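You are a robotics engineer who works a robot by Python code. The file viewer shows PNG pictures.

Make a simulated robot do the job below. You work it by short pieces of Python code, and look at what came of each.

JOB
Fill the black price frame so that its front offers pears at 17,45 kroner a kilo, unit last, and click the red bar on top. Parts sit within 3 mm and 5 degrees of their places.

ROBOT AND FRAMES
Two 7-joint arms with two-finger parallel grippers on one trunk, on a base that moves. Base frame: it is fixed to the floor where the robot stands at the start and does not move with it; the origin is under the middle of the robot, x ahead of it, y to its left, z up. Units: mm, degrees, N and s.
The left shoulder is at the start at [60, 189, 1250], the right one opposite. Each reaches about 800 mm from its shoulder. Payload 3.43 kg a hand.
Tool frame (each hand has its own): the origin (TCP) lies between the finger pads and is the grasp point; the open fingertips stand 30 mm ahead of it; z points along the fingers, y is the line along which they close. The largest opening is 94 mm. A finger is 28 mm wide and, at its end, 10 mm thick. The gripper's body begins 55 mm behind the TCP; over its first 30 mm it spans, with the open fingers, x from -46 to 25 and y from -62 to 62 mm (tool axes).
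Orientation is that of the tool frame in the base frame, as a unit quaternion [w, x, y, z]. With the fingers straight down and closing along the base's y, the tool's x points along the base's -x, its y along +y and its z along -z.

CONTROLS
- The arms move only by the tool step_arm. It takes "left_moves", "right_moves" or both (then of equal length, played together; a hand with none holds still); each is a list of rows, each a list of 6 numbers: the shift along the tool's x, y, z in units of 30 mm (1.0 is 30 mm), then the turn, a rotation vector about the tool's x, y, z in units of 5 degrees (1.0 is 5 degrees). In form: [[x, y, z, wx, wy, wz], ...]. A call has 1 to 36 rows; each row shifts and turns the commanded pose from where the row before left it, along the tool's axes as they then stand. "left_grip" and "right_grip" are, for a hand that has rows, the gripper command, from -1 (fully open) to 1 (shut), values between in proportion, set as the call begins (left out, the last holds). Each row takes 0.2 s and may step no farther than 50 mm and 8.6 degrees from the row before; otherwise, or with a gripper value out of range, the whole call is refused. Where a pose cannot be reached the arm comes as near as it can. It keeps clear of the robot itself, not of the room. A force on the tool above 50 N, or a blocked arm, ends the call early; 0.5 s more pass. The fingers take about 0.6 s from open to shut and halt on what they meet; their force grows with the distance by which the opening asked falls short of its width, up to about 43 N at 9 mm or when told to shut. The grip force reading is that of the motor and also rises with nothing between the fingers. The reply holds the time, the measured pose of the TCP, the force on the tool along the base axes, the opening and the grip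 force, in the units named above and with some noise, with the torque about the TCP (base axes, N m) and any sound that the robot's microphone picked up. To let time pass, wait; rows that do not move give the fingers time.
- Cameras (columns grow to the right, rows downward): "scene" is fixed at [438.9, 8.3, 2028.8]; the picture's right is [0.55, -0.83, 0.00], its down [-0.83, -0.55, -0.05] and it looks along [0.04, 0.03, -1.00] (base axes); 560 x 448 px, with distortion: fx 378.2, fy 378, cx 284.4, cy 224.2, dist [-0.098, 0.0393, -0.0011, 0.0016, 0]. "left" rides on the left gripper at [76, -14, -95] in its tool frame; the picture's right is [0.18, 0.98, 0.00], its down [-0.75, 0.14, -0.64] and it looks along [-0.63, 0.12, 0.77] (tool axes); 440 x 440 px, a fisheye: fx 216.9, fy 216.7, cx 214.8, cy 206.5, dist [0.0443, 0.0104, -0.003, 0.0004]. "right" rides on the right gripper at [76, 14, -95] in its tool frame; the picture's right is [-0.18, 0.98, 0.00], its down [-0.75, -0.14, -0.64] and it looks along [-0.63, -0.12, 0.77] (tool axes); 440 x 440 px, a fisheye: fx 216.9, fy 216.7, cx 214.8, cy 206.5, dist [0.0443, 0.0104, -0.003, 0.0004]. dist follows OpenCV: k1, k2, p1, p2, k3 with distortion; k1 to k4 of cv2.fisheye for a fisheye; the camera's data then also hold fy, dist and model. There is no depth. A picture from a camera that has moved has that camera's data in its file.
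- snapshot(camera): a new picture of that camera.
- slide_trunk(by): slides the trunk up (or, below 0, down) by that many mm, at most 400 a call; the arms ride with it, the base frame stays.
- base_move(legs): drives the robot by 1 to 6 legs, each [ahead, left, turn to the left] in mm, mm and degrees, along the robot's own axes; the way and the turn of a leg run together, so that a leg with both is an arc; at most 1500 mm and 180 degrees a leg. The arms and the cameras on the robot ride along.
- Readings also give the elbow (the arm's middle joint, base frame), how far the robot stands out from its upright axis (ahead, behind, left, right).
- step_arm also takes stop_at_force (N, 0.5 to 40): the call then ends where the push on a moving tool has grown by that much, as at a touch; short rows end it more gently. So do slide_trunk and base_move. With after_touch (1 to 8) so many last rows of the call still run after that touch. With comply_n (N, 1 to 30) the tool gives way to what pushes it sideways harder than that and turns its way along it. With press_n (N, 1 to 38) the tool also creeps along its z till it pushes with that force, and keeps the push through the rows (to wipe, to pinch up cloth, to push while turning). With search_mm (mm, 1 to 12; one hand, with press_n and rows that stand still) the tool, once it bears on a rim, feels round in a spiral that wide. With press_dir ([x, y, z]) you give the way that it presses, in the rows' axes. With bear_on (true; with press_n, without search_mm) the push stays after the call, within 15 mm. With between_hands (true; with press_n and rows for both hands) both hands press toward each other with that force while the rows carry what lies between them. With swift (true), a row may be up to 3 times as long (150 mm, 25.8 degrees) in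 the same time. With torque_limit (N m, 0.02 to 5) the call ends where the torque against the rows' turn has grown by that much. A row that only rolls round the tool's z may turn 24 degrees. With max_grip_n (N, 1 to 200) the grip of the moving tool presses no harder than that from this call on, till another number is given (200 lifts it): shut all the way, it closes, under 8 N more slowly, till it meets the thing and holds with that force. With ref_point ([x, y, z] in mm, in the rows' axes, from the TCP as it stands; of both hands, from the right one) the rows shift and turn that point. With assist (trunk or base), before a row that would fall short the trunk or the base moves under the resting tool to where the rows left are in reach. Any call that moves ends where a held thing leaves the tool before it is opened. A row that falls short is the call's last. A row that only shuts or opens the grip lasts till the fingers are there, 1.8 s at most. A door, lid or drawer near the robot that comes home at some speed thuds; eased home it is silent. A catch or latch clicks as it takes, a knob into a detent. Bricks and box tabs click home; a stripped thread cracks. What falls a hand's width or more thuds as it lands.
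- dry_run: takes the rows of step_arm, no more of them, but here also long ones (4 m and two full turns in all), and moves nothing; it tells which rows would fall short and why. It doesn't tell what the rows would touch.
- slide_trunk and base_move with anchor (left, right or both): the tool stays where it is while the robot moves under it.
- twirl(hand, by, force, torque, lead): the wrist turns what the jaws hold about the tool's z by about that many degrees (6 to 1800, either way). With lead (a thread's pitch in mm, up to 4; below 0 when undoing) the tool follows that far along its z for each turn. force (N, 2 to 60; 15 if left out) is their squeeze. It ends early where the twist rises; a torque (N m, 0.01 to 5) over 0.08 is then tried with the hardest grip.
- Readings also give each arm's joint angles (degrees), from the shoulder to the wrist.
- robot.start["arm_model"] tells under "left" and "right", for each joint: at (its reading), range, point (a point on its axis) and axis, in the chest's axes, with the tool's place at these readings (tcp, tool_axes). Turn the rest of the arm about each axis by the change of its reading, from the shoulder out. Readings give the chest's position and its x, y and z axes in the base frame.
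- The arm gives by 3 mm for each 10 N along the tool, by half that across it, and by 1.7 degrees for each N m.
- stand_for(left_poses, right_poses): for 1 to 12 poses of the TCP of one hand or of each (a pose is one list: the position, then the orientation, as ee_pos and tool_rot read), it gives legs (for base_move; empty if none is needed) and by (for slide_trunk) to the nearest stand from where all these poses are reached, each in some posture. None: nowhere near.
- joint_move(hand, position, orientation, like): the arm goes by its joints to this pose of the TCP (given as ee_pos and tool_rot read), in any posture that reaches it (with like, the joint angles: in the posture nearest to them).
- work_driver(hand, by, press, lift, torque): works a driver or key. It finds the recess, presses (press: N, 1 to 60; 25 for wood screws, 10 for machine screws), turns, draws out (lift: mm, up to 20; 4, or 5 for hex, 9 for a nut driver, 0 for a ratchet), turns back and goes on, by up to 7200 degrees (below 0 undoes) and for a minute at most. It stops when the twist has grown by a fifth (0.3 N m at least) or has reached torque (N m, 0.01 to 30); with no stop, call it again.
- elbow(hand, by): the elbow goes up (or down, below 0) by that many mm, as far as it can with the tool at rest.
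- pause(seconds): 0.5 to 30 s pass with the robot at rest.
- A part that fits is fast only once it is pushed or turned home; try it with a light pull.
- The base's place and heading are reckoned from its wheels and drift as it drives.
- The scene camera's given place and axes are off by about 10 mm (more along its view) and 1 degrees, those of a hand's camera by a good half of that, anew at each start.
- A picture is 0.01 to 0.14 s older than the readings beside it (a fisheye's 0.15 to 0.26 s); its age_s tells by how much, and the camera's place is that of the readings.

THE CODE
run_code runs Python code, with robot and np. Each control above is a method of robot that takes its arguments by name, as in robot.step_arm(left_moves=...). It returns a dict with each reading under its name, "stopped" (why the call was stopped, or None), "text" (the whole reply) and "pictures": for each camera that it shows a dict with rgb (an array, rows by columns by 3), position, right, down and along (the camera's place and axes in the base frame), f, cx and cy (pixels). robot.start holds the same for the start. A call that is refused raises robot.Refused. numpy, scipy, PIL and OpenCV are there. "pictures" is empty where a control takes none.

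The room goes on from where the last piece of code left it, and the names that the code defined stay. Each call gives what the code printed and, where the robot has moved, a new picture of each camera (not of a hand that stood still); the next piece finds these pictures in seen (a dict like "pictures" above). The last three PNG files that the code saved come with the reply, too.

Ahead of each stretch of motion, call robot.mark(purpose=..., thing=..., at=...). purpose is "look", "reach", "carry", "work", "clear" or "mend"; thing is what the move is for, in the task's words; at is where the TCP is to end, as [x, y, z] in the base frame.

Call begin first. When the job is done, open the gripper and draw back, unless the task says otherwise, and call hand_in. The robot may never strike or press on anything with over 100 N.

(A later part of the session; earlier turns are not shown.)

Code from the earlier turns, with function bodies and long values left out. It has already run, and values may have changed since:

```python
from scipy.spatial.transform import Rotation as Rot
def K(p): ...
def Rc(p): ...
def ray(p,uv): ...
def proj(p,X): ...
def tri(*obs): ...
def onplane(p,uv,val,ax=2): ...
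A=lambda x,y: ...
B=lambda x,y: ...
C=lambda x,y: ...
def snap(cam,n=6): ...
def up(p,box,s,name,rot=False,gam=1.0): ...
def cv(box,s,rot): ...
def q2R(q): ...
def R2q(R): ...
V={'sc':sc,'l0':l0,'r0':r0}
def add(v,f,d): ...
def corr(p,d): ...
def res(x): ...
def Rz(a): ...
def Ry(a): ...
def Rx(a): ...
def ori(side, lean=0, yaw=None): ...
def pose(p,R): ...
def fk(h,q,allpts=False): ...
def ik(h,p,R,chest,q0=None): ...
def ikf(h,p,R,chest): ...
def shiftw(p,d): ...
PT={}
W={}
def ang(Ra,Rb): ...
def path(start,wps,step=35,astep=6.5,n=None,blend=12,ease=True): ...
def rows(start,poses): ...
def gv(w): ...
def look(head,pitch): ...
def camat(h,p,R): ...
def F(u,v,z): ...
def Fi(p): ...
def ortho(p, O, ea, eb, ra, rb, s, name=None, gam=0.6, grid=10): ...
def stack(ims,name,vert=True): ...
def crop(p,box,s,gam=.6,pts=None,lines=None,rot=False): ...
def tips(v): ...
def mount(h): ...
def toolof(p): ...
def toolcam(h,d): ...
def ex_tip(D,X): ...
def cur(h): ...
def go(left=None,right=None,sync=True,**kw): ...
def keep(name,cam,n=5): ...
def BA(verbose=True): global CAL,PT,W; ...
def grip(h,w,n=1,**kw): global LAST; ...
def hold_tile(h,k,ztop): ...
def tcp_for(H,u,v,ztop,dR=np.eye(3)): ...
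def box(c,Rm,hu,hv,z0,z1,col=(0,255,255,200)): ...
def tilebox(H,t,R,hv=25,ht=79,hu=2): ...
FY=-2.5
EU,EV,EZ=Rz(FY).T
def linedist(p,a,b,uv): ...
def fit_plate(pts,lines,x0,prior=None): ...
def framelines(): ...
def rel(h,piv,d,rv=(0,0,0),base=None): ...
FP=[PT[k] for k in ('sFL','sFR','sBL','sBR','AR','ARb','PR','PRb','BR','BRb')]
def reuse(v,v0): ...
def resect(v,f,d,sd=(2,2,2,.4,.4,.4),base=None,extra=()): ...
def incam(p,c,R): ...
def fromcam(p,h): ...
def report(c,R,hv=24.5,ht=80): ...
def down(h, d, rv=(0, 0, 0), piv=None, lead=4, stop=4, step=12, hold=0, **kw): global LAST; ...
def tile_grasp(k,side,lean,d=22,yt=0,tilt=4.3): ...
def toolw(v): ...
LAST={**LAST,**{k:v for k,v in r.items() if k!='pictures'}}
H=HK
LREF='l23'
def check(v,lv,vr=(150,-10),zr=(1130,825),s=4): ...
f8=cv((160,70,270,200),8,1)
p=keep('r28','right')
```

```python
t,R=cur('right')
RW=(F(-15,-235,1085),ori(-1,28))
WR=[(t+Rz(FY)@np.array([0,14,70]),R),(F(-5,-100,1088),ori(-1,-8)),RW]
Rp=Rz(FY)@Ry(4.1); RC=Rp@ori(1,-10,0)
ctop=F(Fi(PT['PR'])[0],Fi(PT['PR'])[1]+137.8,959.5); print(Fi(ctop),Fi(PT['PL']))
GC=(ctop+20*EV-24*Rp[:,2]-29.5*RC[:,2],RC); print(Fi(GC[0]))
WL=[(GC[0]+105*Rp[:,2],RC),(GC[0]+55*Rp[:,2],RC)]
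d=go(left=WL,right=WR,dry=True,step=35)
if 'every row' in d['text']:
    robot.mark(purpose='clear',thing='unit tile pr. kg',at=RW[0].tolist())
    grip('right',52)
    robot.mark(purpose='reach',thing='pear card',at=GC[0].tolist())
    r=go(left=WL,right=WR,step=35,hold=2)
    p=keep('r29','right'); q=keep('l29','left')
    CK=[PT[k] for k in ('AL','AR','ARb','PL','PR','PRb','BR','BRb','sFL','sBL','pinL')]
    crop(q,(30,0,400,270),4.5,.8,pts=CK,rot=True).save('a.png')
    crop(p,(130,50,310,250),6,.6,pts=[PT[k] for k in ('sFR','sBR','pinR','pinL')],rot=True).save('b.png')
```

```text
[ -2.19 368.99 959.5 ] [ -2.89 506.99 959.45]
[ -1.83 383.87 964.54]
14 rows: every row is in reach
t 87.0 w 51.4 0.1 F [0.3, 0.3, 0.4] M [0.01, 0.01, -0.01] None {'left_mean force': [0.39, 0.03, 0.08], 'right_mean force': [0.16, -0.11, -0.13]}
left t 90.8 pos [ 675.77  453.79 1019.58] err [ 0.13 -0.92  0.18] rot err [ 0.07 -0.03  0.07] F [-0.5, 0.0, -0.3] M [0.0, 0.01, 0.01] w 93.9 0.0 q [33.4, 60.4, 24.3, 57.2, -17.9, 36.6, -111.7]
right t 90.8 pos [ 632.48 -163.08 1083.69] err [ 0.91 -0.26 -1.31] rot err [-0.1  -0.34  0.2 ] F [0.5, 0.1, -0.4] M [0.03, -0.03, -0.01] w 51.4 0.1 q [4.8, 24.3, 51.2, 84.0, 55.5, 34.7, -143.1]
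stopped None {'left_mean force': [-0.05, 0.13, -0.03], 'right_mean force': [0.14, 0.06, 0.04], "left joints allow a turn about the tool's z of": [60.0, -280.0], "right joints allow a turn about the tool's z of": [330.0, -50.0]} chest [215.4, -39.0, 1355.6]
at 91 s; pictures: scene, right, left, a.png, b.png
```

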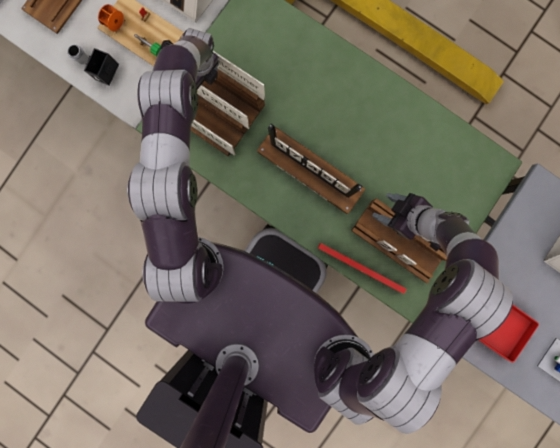

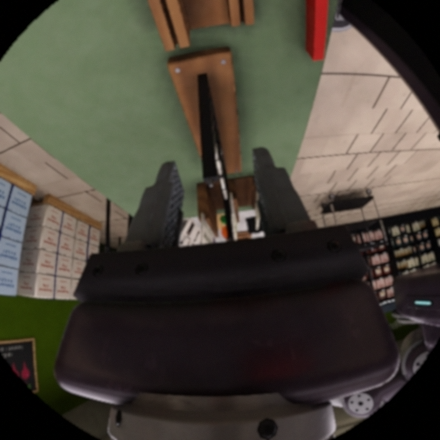

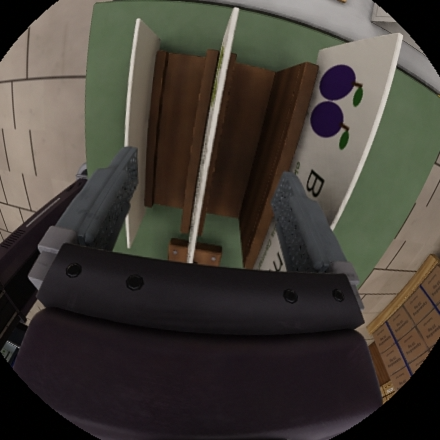

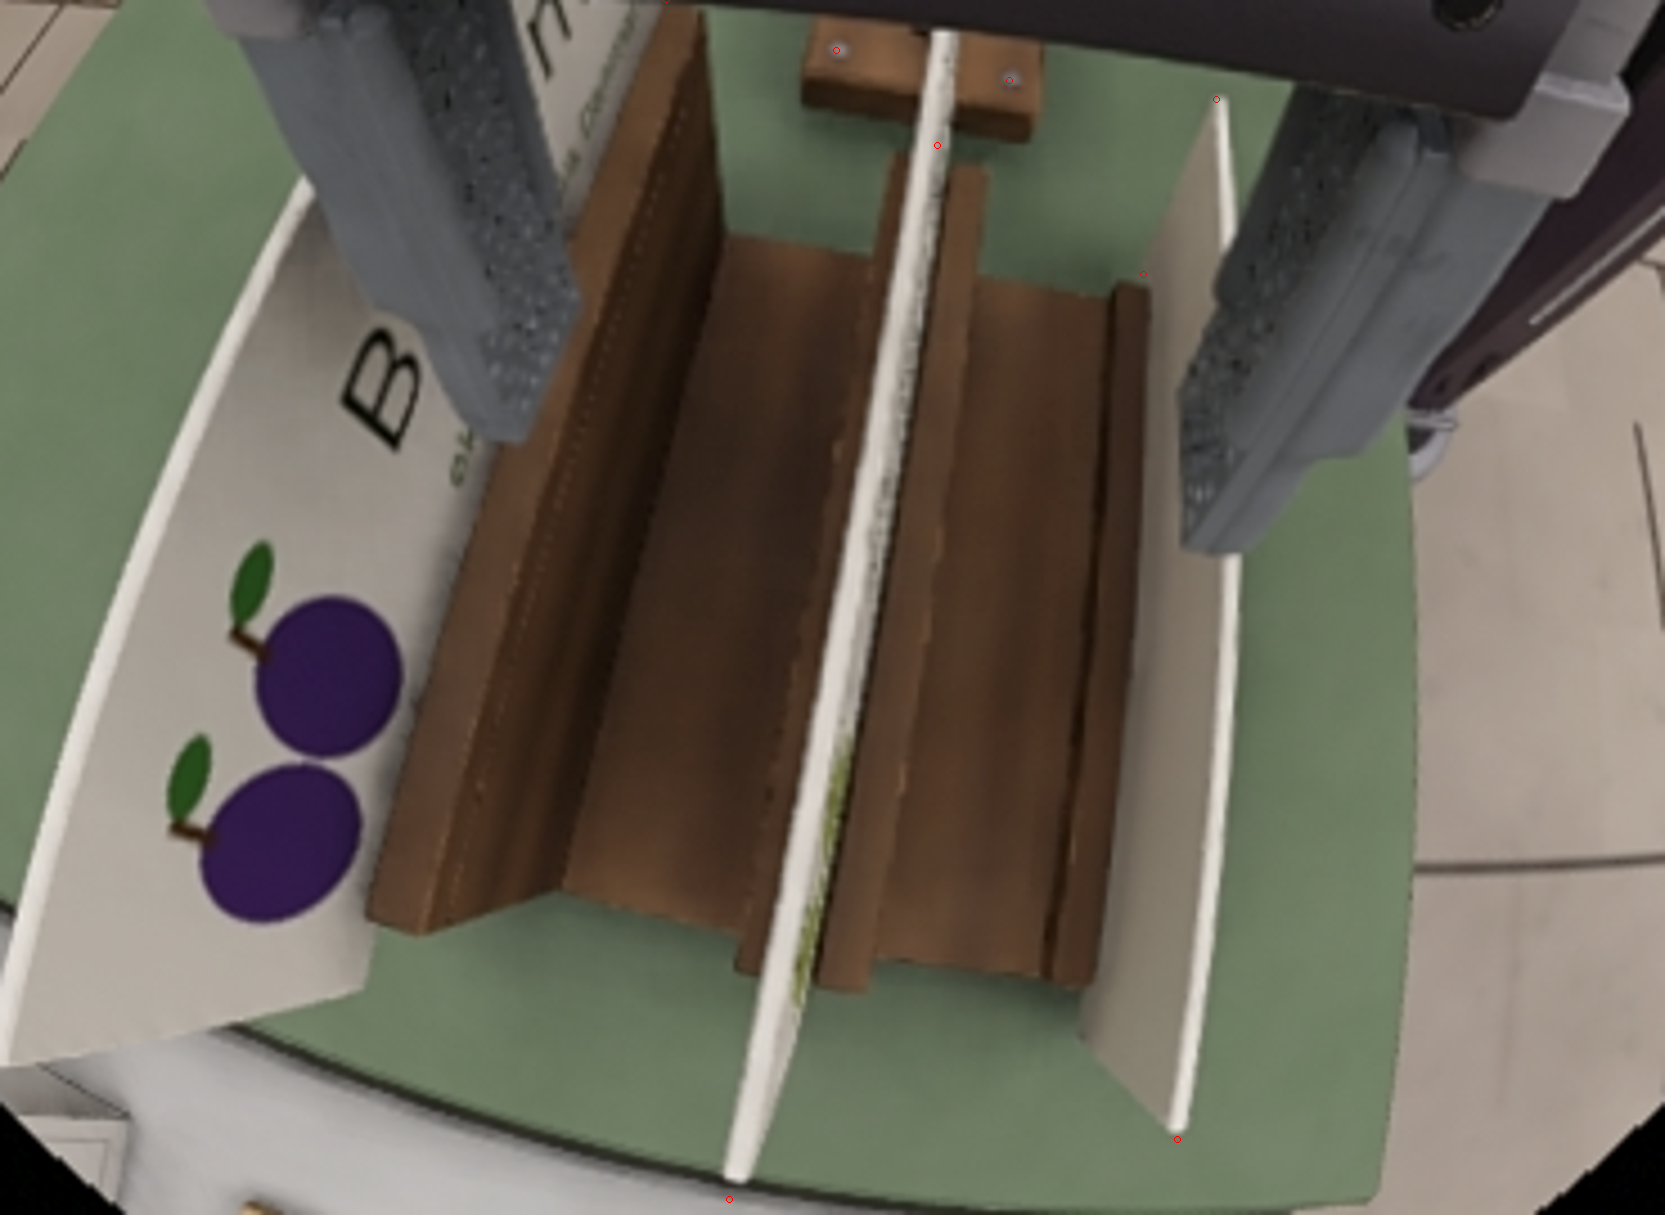

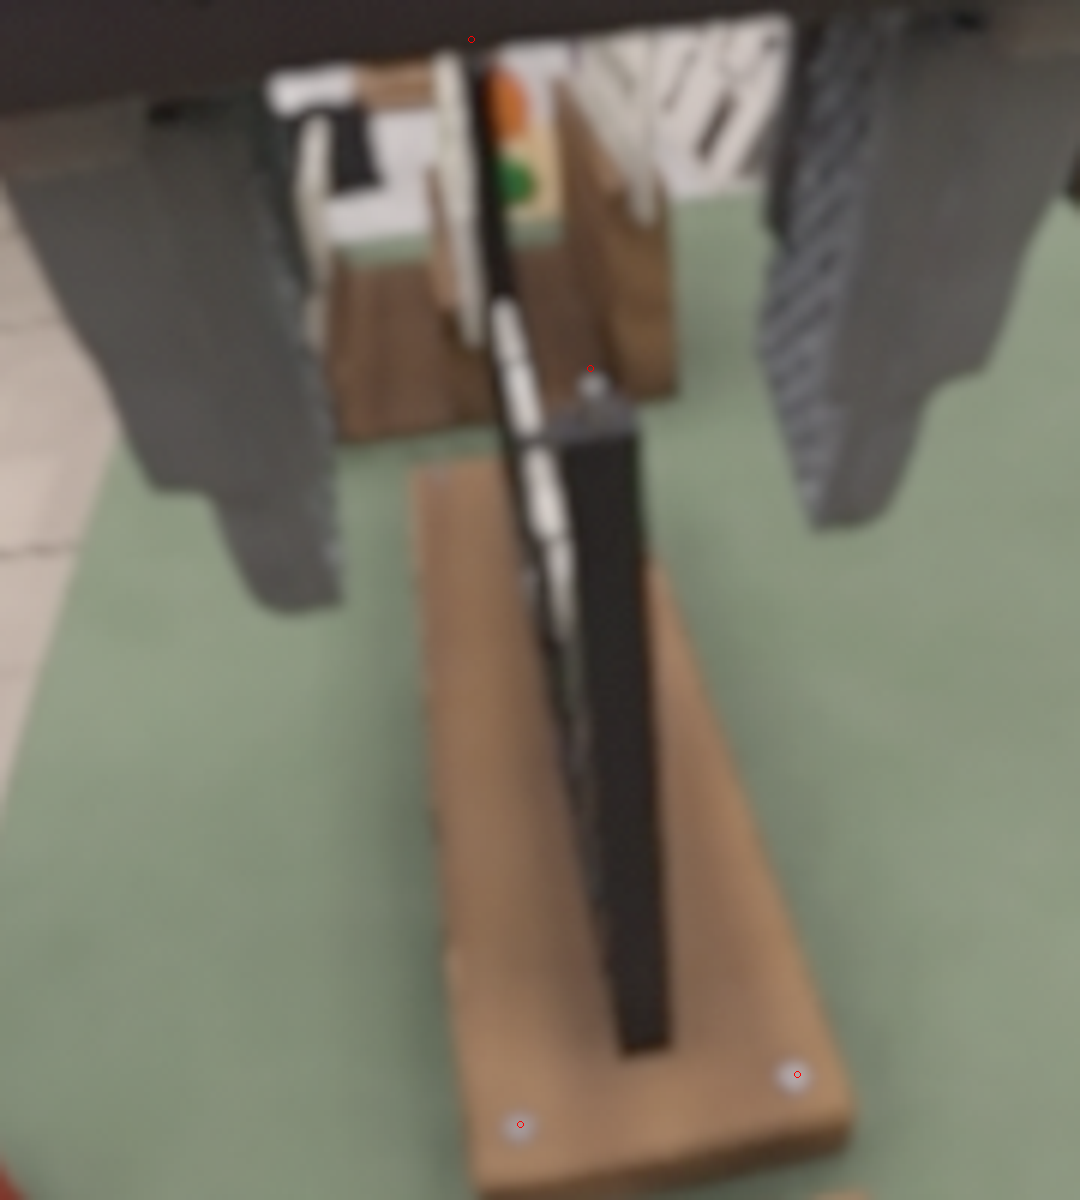

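```python
fa=cv((30,0,400,270),4.5,1)
q=resect('l29',fa,{'sBL':(839,50),'sFL':(1011,80),'AR':(1221,97),'ARb':(1146,275)},sd=(1.5,1.5,1.5,.2,.2,.2))
for a in ((737,1180),(945,35),(862,520),(800,850)): print(Fi(onplane(q,fa(*a),959.5)))
print('AL',Fi(onplane(q,fa(1178,1131),908)),'ALb',Fi(onplane(q,fa(1083,1033),808)),'BL',Fi(onplane(q,fa(0,1065),1011)),'BLb',Fi(onplane(q,fa(362,990),911)))
t,R=toolw('l29'); print(Fi(t),Fi(V['l29']['tcp']),np.degrees(Rot.from_matrix(R@RC.T).as_rotvec()))
```

```text
l29 resect [ 0.6  -0.49  1.34 -0.05  0.02 -0.  ] world shift [ 0.58 -0.14 -1.42] res [ 0.1  0.  -0.2  0.   0.3 -0.4 -0.1  0.3]
[ -2.72 502.61 959.5 ]
[ -3.04 278.76 959.5 ]
[ -2.48 393.31 959.5 ]
[ -2.3  448.66 959.5 ]
AL [-91.28 502.43 908.  ] ALb [-99.09 501.23 808.  ] BL [  85.08  502.69 1011.  ] BLb [ 78.13 503.44 911.  ]
[   2.92  382.73 1018.21] [   2.27  382.96 1019.58] [ 0.02 -0.05  0.09]
at 91 s; pictures: none, as the robot has not moved
```

```python
print([Fi(onplane(q,fa(*a),871)) for a in ((866,992),(737,970),(988,171),(892,151))])
print([Fi(onplane(W['l23'],cv((90,0,370,240),5,1)(*a),z)) for a,z in (((95,806),959.5),((157,1070),860),((77,468),1011),((106,748),911.5))])
dd=Rz(FY).T@(-55*Rp[:,2])+[-0.9,0,1.0]; print(dd)
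b=cur('left'); r=go(left=[rel('left',b[0],dd)],lw=30,step=20,hold=2)
q=keep('l30','left')
PT['PL']=F(-2.6,502.6,959.5); PT['AL']=F(-91.3,502.4,908)
crop(q,(30,0,400,270),4.5,.8,pts=[PT[k] for k in ('AL','AR','ARb','PL','sFL','sBL')]+tips('l30'),lines=[(F(-2.6,231,959.5),F(-2.6,502.6,959.5))],rot=True).save('a.png')
```

```text
[array([-25.47, 484.71, 871.  ]), array([  5.17, 484.9 , 871.  ]), array([-25.52, 247.28, 871.  ]), array([  6.07, 246.02, 871.  ])]
[array([ -2.93, 231.06, 959.5 ]), array([-10.41, 231.38, 860.  ]), array([  85.54,  230.65, 1011.  ]), array([ 79.51, 232.03, 911.5 ])]
[ -4.83   0.   -53.86]
left t 92.4 pos [671.11 455.   963.51] err [ 0.16  0.99 -2.21] rot err [-0.05  0.28  0.06] F [-0.3, 0.3, 0.2] M [0.04, 0.0, -0.01] w 30.0 0.2 q [33.6, 69.7, 23.5, 51.4, -18.9, 34.3, -110.6]
stopped None {'left_mean force': [0.3, -0.22, -0.31], 'right_mean force': [0.01, -0.03, 0.19], "left joints allow a turn about the tool's z of": [60.0, -280.0]} chest [215.5, -39.0, 1355.6]
at 92 s; pictures: scene, left, a.png
```

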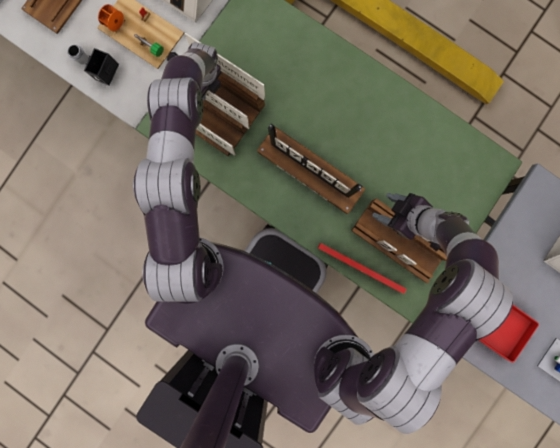

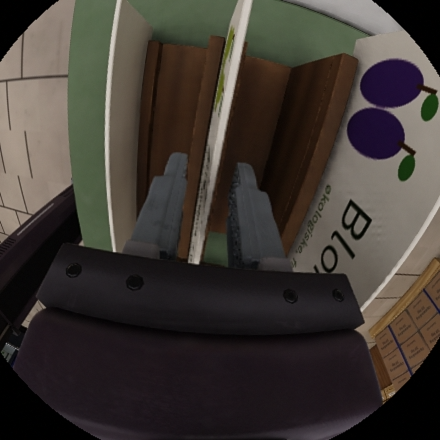

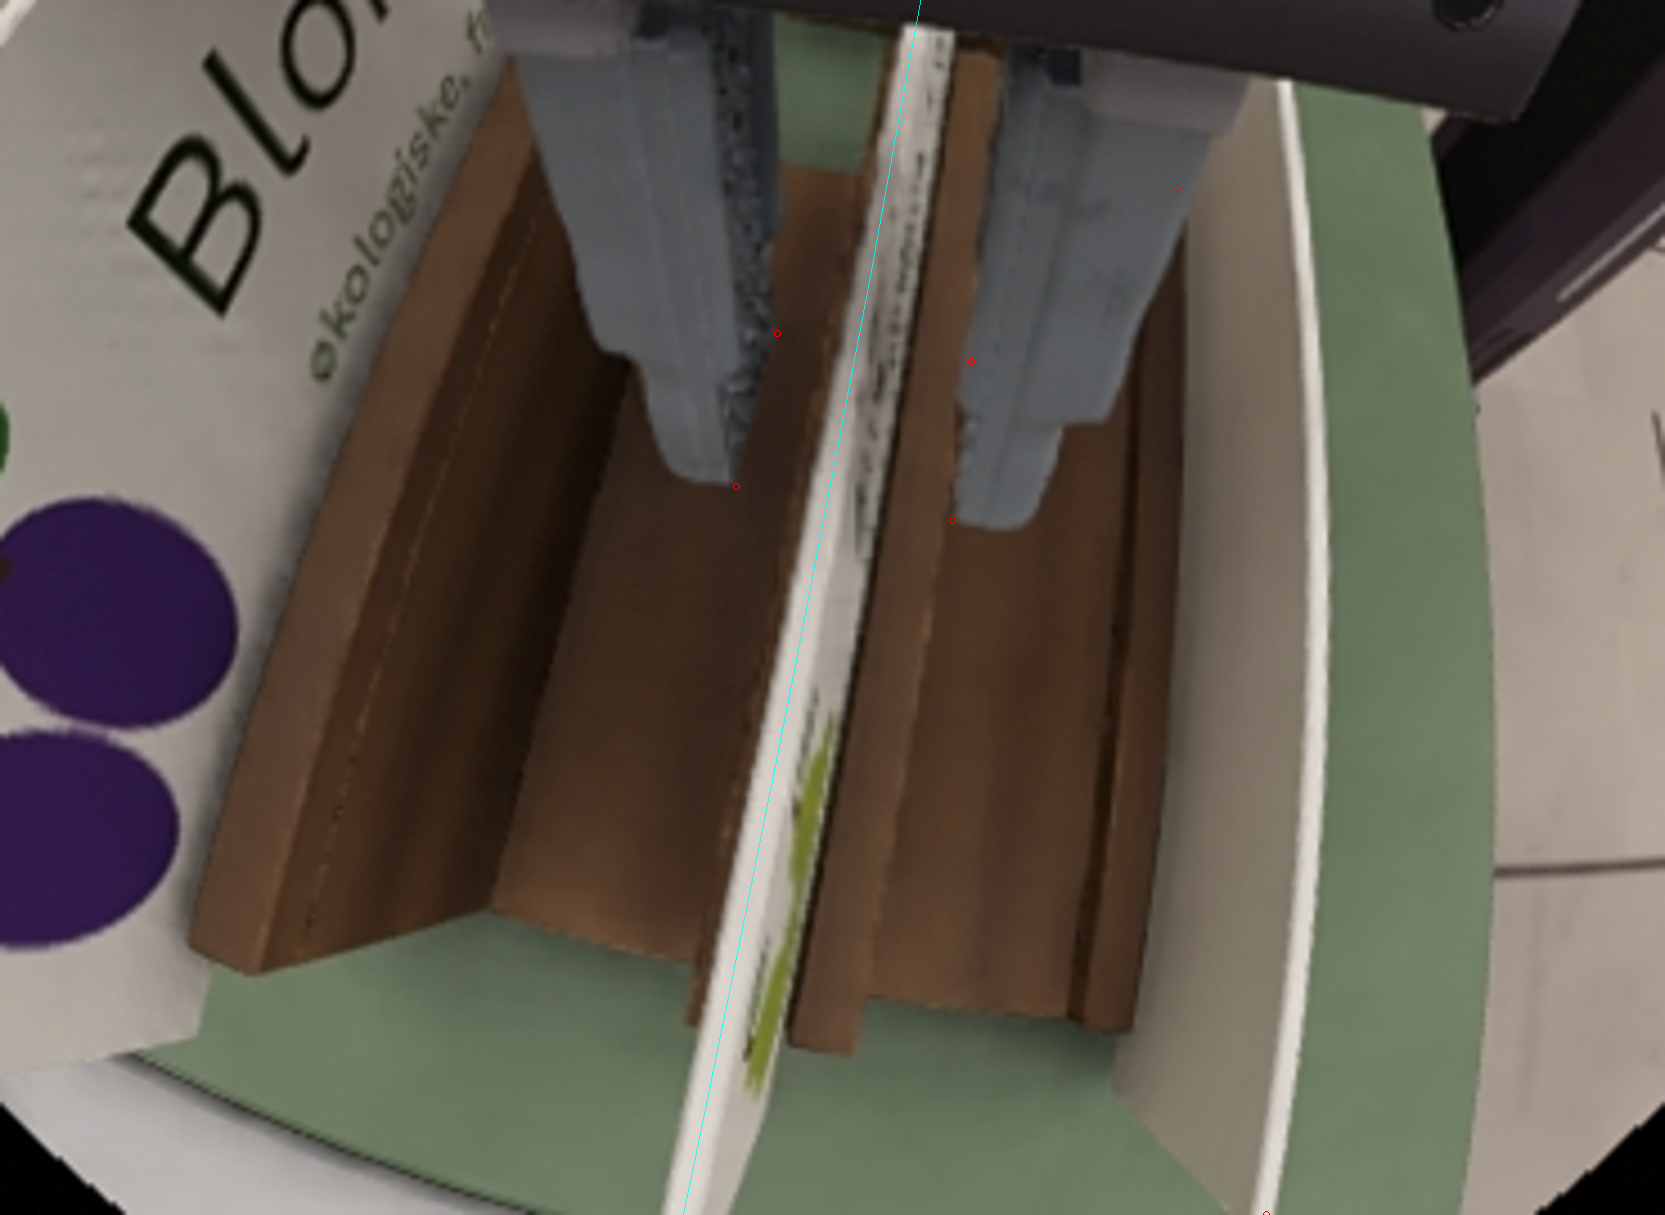

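```python
grip('left',0)
t,R=cur('left')
a=R.T@(F(-2.6,366,959.5+0.7)-t); print(a); a[1]=0
HCd=(a,ori(1,-10,0).T)
TC=tcp_for(HCd,0,0,1137)
WL=[(t+100*Rp[:,2],R),(tcp_for(HCd,3,315,1158)[0],TC[1]),(tcp_for(HCd,0,25,1160)[0],TC[1]),(TC[0]+[0,0,15],TC[1]),TC]
d=go(left=WL,dry=True,step=32)
print([ (Fi(p_+R_@HCd[0])+[0,-137,-100]).round(0).tolist() for p_,R_ in path(cur('left'),WL,32)])
robot.mark(purpose='carry',thing='pear card',at=tcp_for(HCd,0,0,1021)[0].tolist())
def cardcheck(lv,rv):
    q=keep(lv,'left'); p=keep(rv,'right',8); t,R=V[lv]['tcp'],V[lv]['R']
    L=tilebox(HCd,t,R,136.6,100)+framelines()
    stack([crop(q,(180,0,290,130),8,.5,rot=True),crop(q,(180,0,290,130),8,.5,lines=L,pts=FP,rot=True)],'a.png',False)
    stack([crop(p,(185,160,250,245),13,.6,rot=True),crop(p,(185,160,250,245),13,.6,lines=L,rot=True)],'b.png',False)
    report(t+R@HCd[0],R@HCd[1],136.6,100)
if 'every row' in d['text'] and LAST['left_width']>2:
    r=go(left=WL,step=32,hold=3)
    cardcheck('l31','r31')
```

```text
t 93.0 w 3.2 43.4 F [-0.2, -1.2, 3.4] M [0.07, 0.05, 0.01] None {'left_mean force': [-0.23, -0.04, 2.0], 'right_mean force': [0.42, 0.19, 0.11]}
[-18.68  -0.17   2.82]
18 rows: every row is in reach
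[[-1.0, 229.0, 876.0], [1.0, 229.0, 908.0], [3.0, 229.0, 940.0], [4.0, 223.0, 970.0], [4.0, 209.0, 998.0], [4.0, 194.0, 1027.0], [3.0, 178.0, 1052.0], [3.0, 150.0, 1058.0], [2.0, 118.0, 1058.0], [2.0, 86.0, 1059.0], [2.0, 54.0, 1059.0], [1.0, 22.0, 1059.0], [1.0, -10.0, 1059.0], [1.0, -42.0, 1060.0], [0.0, -74.0, 1060.0], [0.0, -105.0, 1059.0], [0.0, -132.0, 1049.0], [0.0, -137.0, 1037.0]]
left t 97.9 pos [ 658.63   87.7  1141.92] err [ 1.04 -1.49 -1.1 ] rot err [-0.1  -0.09 -0.16] F [1.0, -0.2, 0.2] M [0.02, -0.01, -0.02] w 3.2 42.8 q [-13.7, 23.5, 35.3, 88.4, -17.0, 35.7, -64.7]
stopped None {'left_mean force': [0.02, -0.13, -0.75], 'right_mean force': [0.01, -0.11, 0.15], "left joints allow a turn about the tool's z of": [110.0, -240.0]} chest [214.4, -41.0, 1355.5]
top [   1.07   -1.46 1135.93] bottom L/R [   1.62  134.97 1035.7 ] [   0.84 -138.23 1036.17] rot [-0.1  -0.09 -0.16]
at 98 s; pictures: scene, left, a.png, b.png
```

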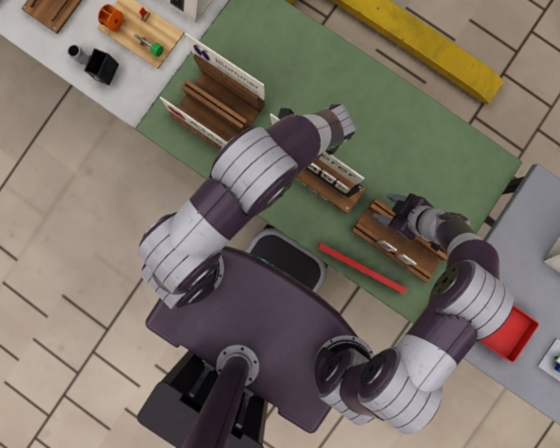

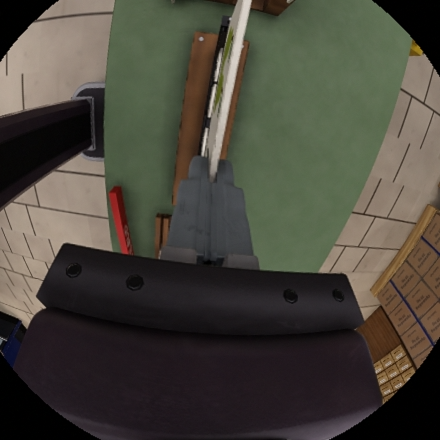

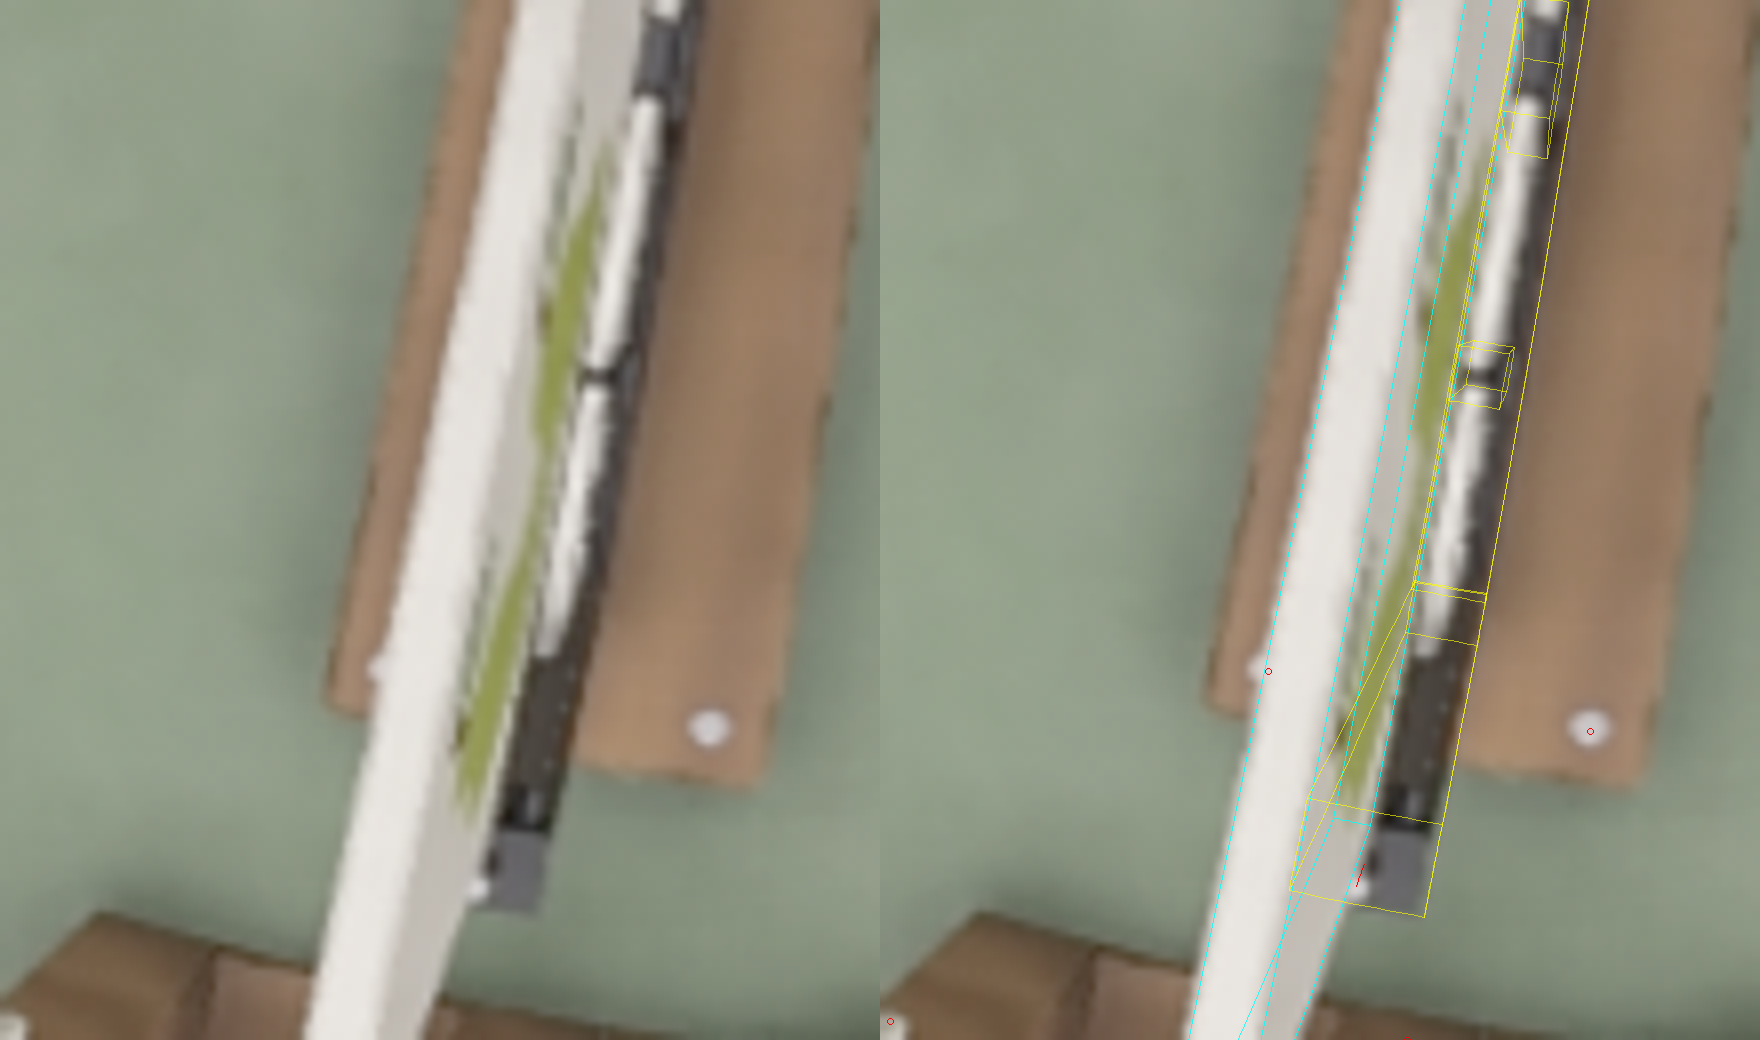

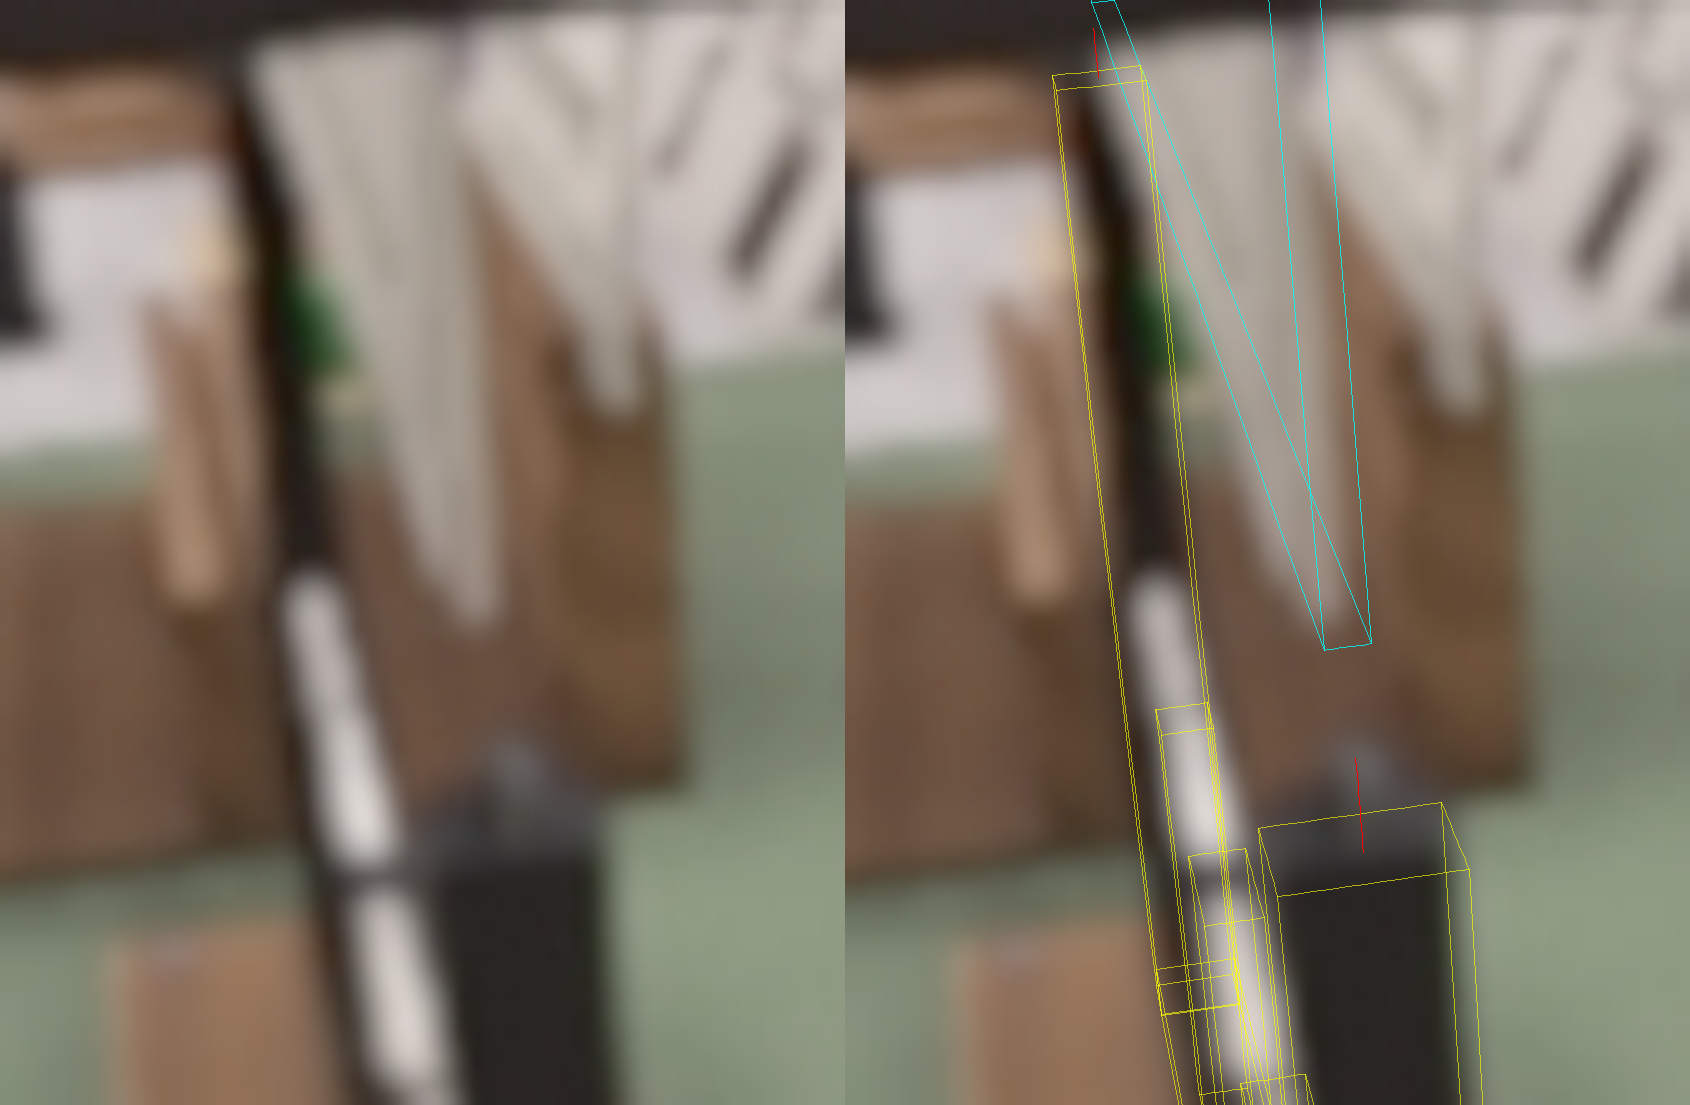

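```python
f8l=cv((180,0,290,130),8,1)
PT['pinL']=F(-0.2,144.7,1030); PT['d1']=F(0,86.1,920.5); PT['pLfo']=F(-7.6,149.4,1021); PT['pLfi']=F(-7.6,139.1,1021)
q=resect('l31',f8l,{'sFL':(709,728),'d1':(598,377),'pLfo':(537,915),'pLfi':(551,835)},sd=(1.5,1.5,1.5,.2,.2,.2))
t,R=toolw('l31'); report(t+R@HCd[0],R@HCd[1],136.6,100)
def greenprof(v,z,u0,vr):
    im=np.array(ortho(W[v],F(0,0,z),EU,EV,(u0-12,u0+8),vr,5,None,1.0,grid=0)).astype(float)
    g=((im[...,1]+im[...,0])/2-im[...,2])*(im[...,1]>im[...,0])*(im[...,0]>90); g=g.max(1); vv=np.linspace(*vr,len(g))
    return vv[g>25].max()
for dz in (25,35,45):
    a29=greenprof('l29',860+dz,-9,(440,505)); a30=greenprof('l30',860+dz,-9,(440,505)); a31=greenprof('l31',1036+dz,-1,(75,137))
    print(dz,a29,a30,a31,'left end now',502.6-a29+a31)
```

```text
l31 resect [-0.56  0.28 -0.    0.1   0.05 -0.01] world shift [-0.51 -0.34  0.13] res [-0.  -0.2  0.2  0.1  0.   0.  -0.2 -0. ]
top [   0.64   -1.6  1135.93] bottom L/R [   1.14  135.01 1035.94] [   0.55 -138.19 1035.92] rot [ 0.   -0.11 -0.12]
25 488.3487654320988 493.7654320987654 125.96440129449837 left end now 140.2156358623996
35 486.3425925925926 490.7561728395062 122.95469255663431 left end now 139.21209996404173
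45 484.33641975308643 487.9475308641975 120.3462783171521 left end now 138.6098585640657
at 98 s; pictures: none, as the robot has not moved
```

```python
ex=[(onplane(W['l29'],fa(*a),z),b) for a,b,z in (((866,992),(852,1055),871),((737,970),(685,1025),871),((420,935),(255,975),922),((368,915),(190,945),922),((1083,1033),(1113,1085),808),((362,990),(197,1038),911),((988,171),(1001,57),871))]
resect('l30',fa,{},sd=(1.5,1.5,1.5,.2,.2,.2),extra=ex)
t,R=toolw('l30'); print(R.T@(F(-2.6,366,959.5)-t),HCd[0])
print([Fi(onplane(W['l31'],f8l(487,y),1036)) for y in (825,845)])
ortho(W['l31'],F(0,0,1036),EU,EV,(15,-15),(110,160),16,'a.png',.7,grid=5)
```

```text
l30 resect [-0.64  4.23  1.53  0.16  0.02 -0.13] world shift [ 0.2  -4.46  0.79] res [ 0.1  0.2 -0.3  0.2  0.2 -0.1 -0.2  0.1 -0.3  0.1  0.6 -0.1  0.  -0.6]
[-14.38  -0.05   2.16] [-18.68   0.     2.82]
[array([  -0.53,  135.  , 1036.  ]), array([  -0.95,  137.32, 1036.  ])]
at 98 s; pictures: a.png
```

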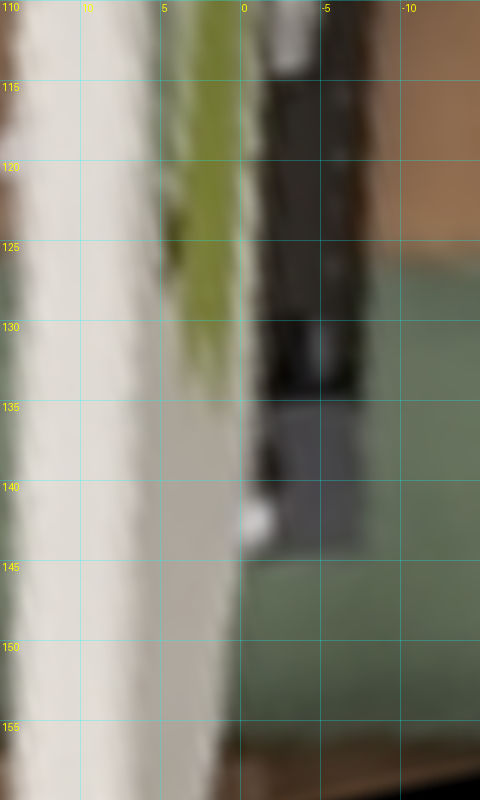

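```python
HCd=(np.array([-14.6,0,2.2]),HCd[1])
r=down('left',[0,-1.9,-11],rv=(0,0,0.5),piv=F(0,0,1036),lead=4,stop=5,hold=2)
cardcheck('l32','r32')
```

```text
t 98.9 moved [ -1.37  -2.1  -10.81] err [-1.22 -0.2   0.19] tcp [  -0.26   14.37 1131.11] F [0.0, -0.3, -0.7] M [0.03, -0.01, 0.0] w 3.2 stopped None {'left_mean force': [-0.01, 0.41, -1.22], 'right_mean force': [-0.41, -0.59, 0.3]}
top [  -0.18    0.37 1126.41] bottom L/R [  -0.95  136.94 1026.38] [   0.6  -136.25 1026.45] rot [-0.01 -0.    0.33]
at 99 s; pictures: scene, left, a.png, b.png
```

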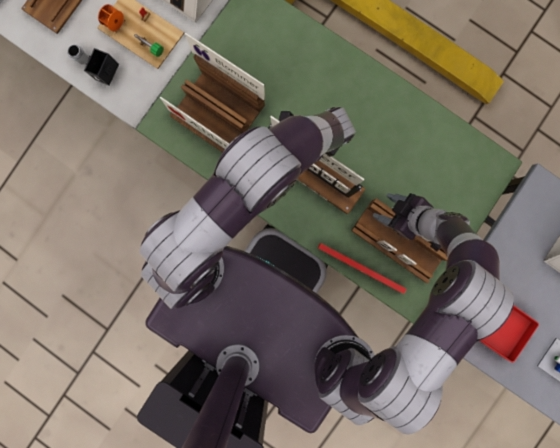

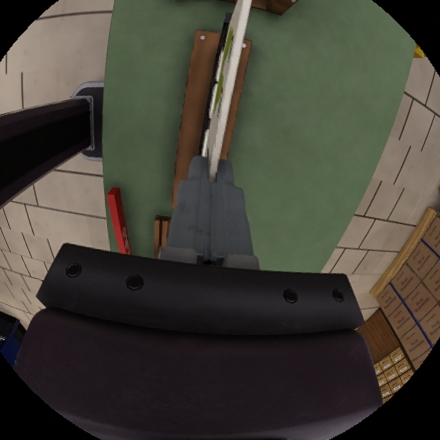

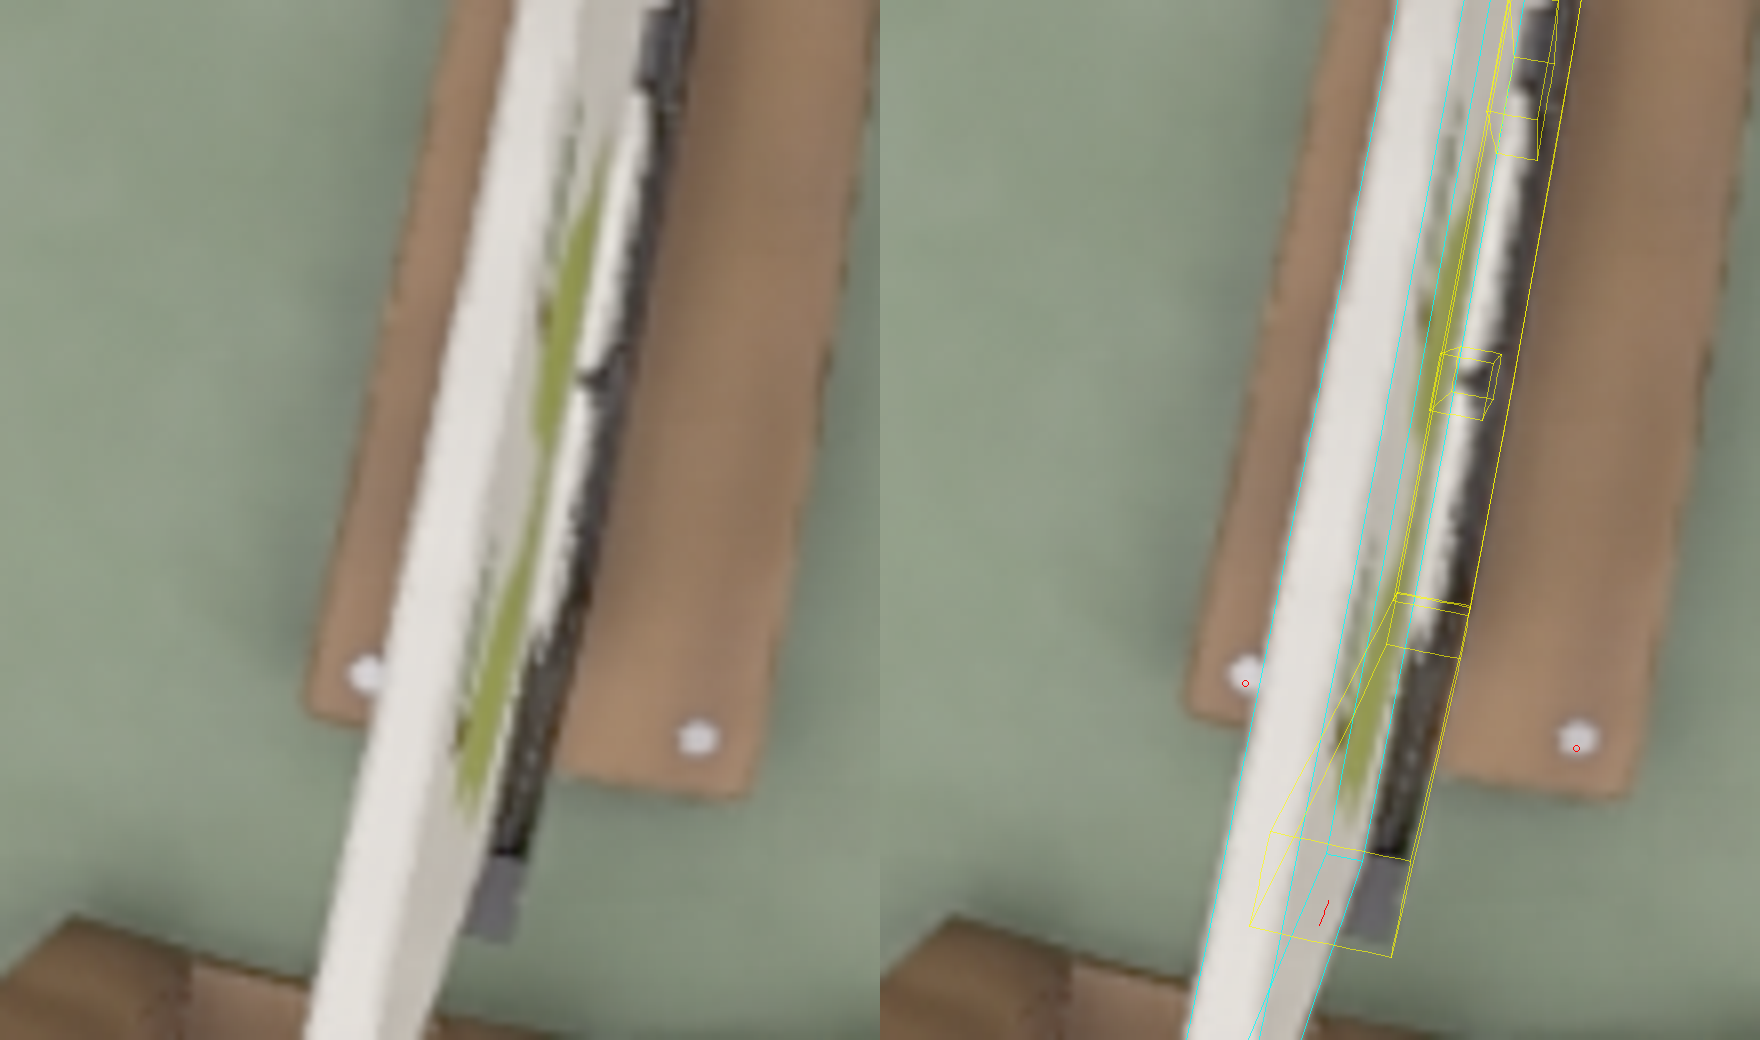

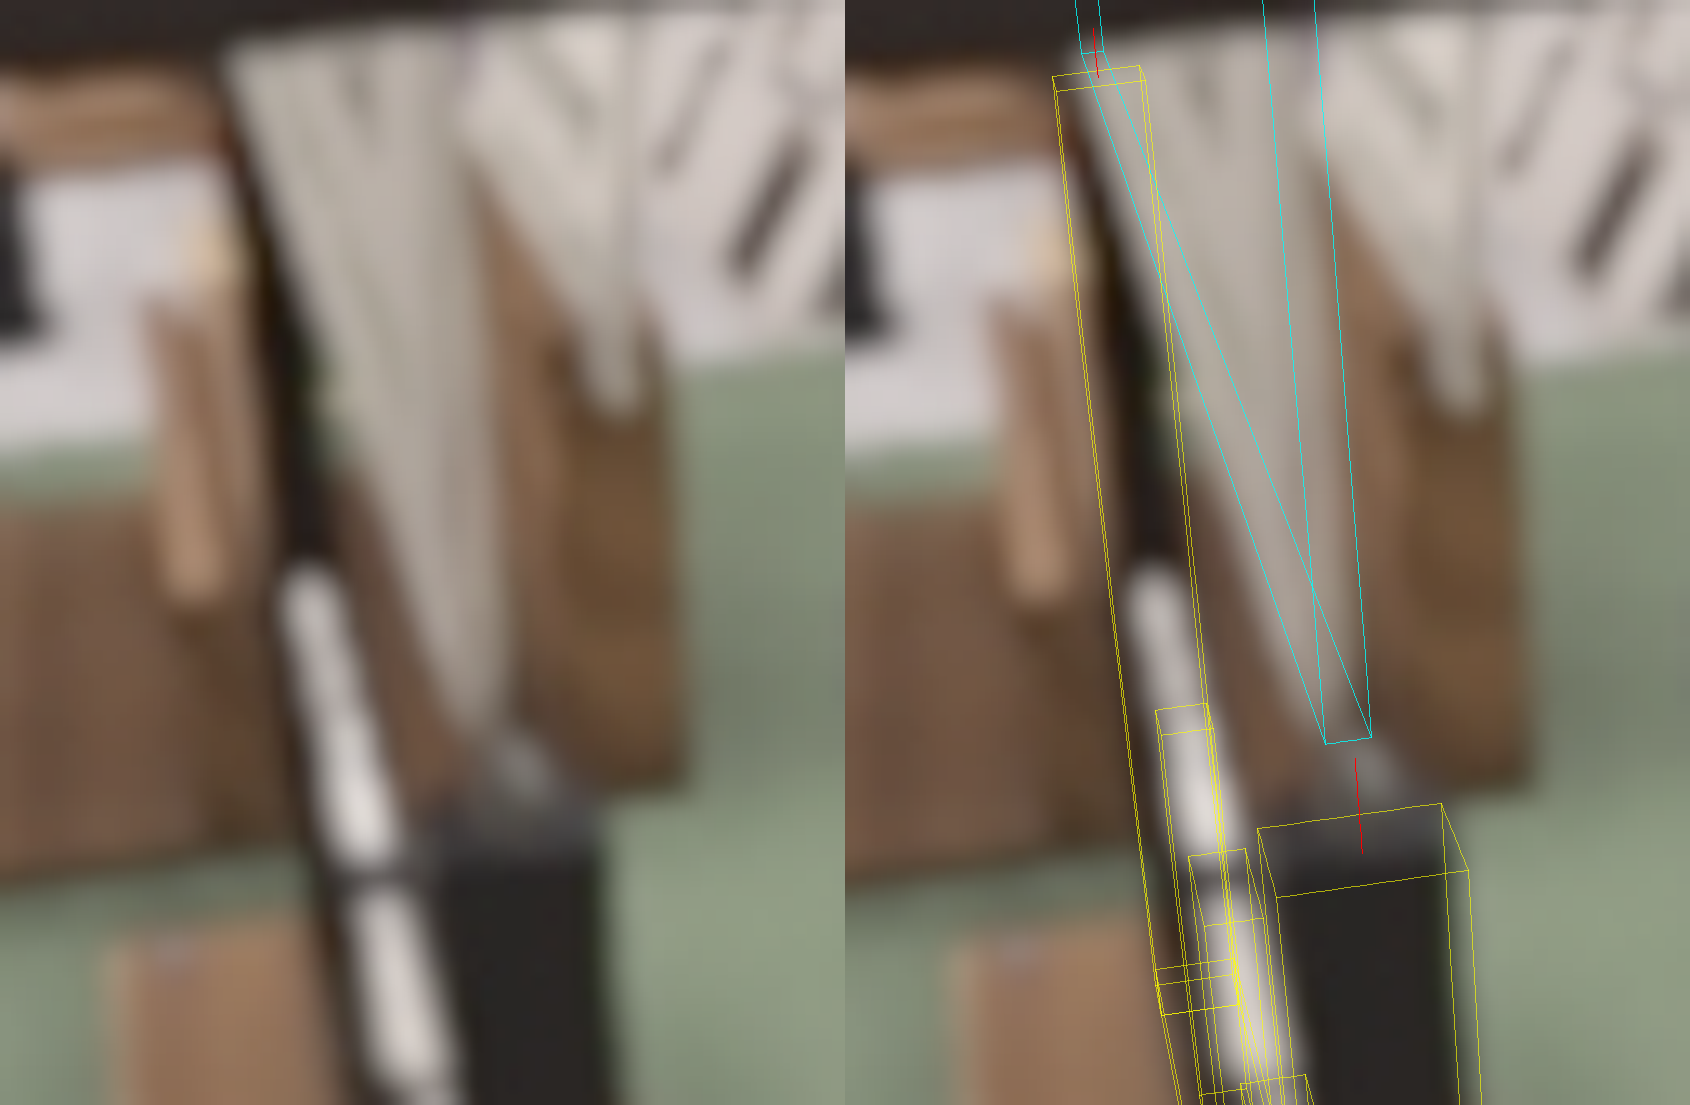

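```python
r=down('left',[0.9,-0.9,-105],lead=2,stop=9,step=15,hold=2)
cardcheck('l33','r33')
```

```text
t 103.8 moved [  -0.59   -1.1  -103.22] err [-1.49 -0.2   1.78] tcp [  -0.85   13.26 1027.9 ] F [0.1, 0.0, -0.1] M [0.04, -0.02, -0.11] w 3.2 stopped None {'left_mean force': [0.18, 0.1, -0.21], 'right_mean force': [0.14, 0.26, 0.16]}
top [  -0.8    -0.73 1023.19] bottom L/R [ -1.23 135.89 923.22] [  -0.22 -137.31  923.16] rot [ 0.01 -0.04  0.21]
at 104 s; pictures: scene, left, a.png, b.png
```

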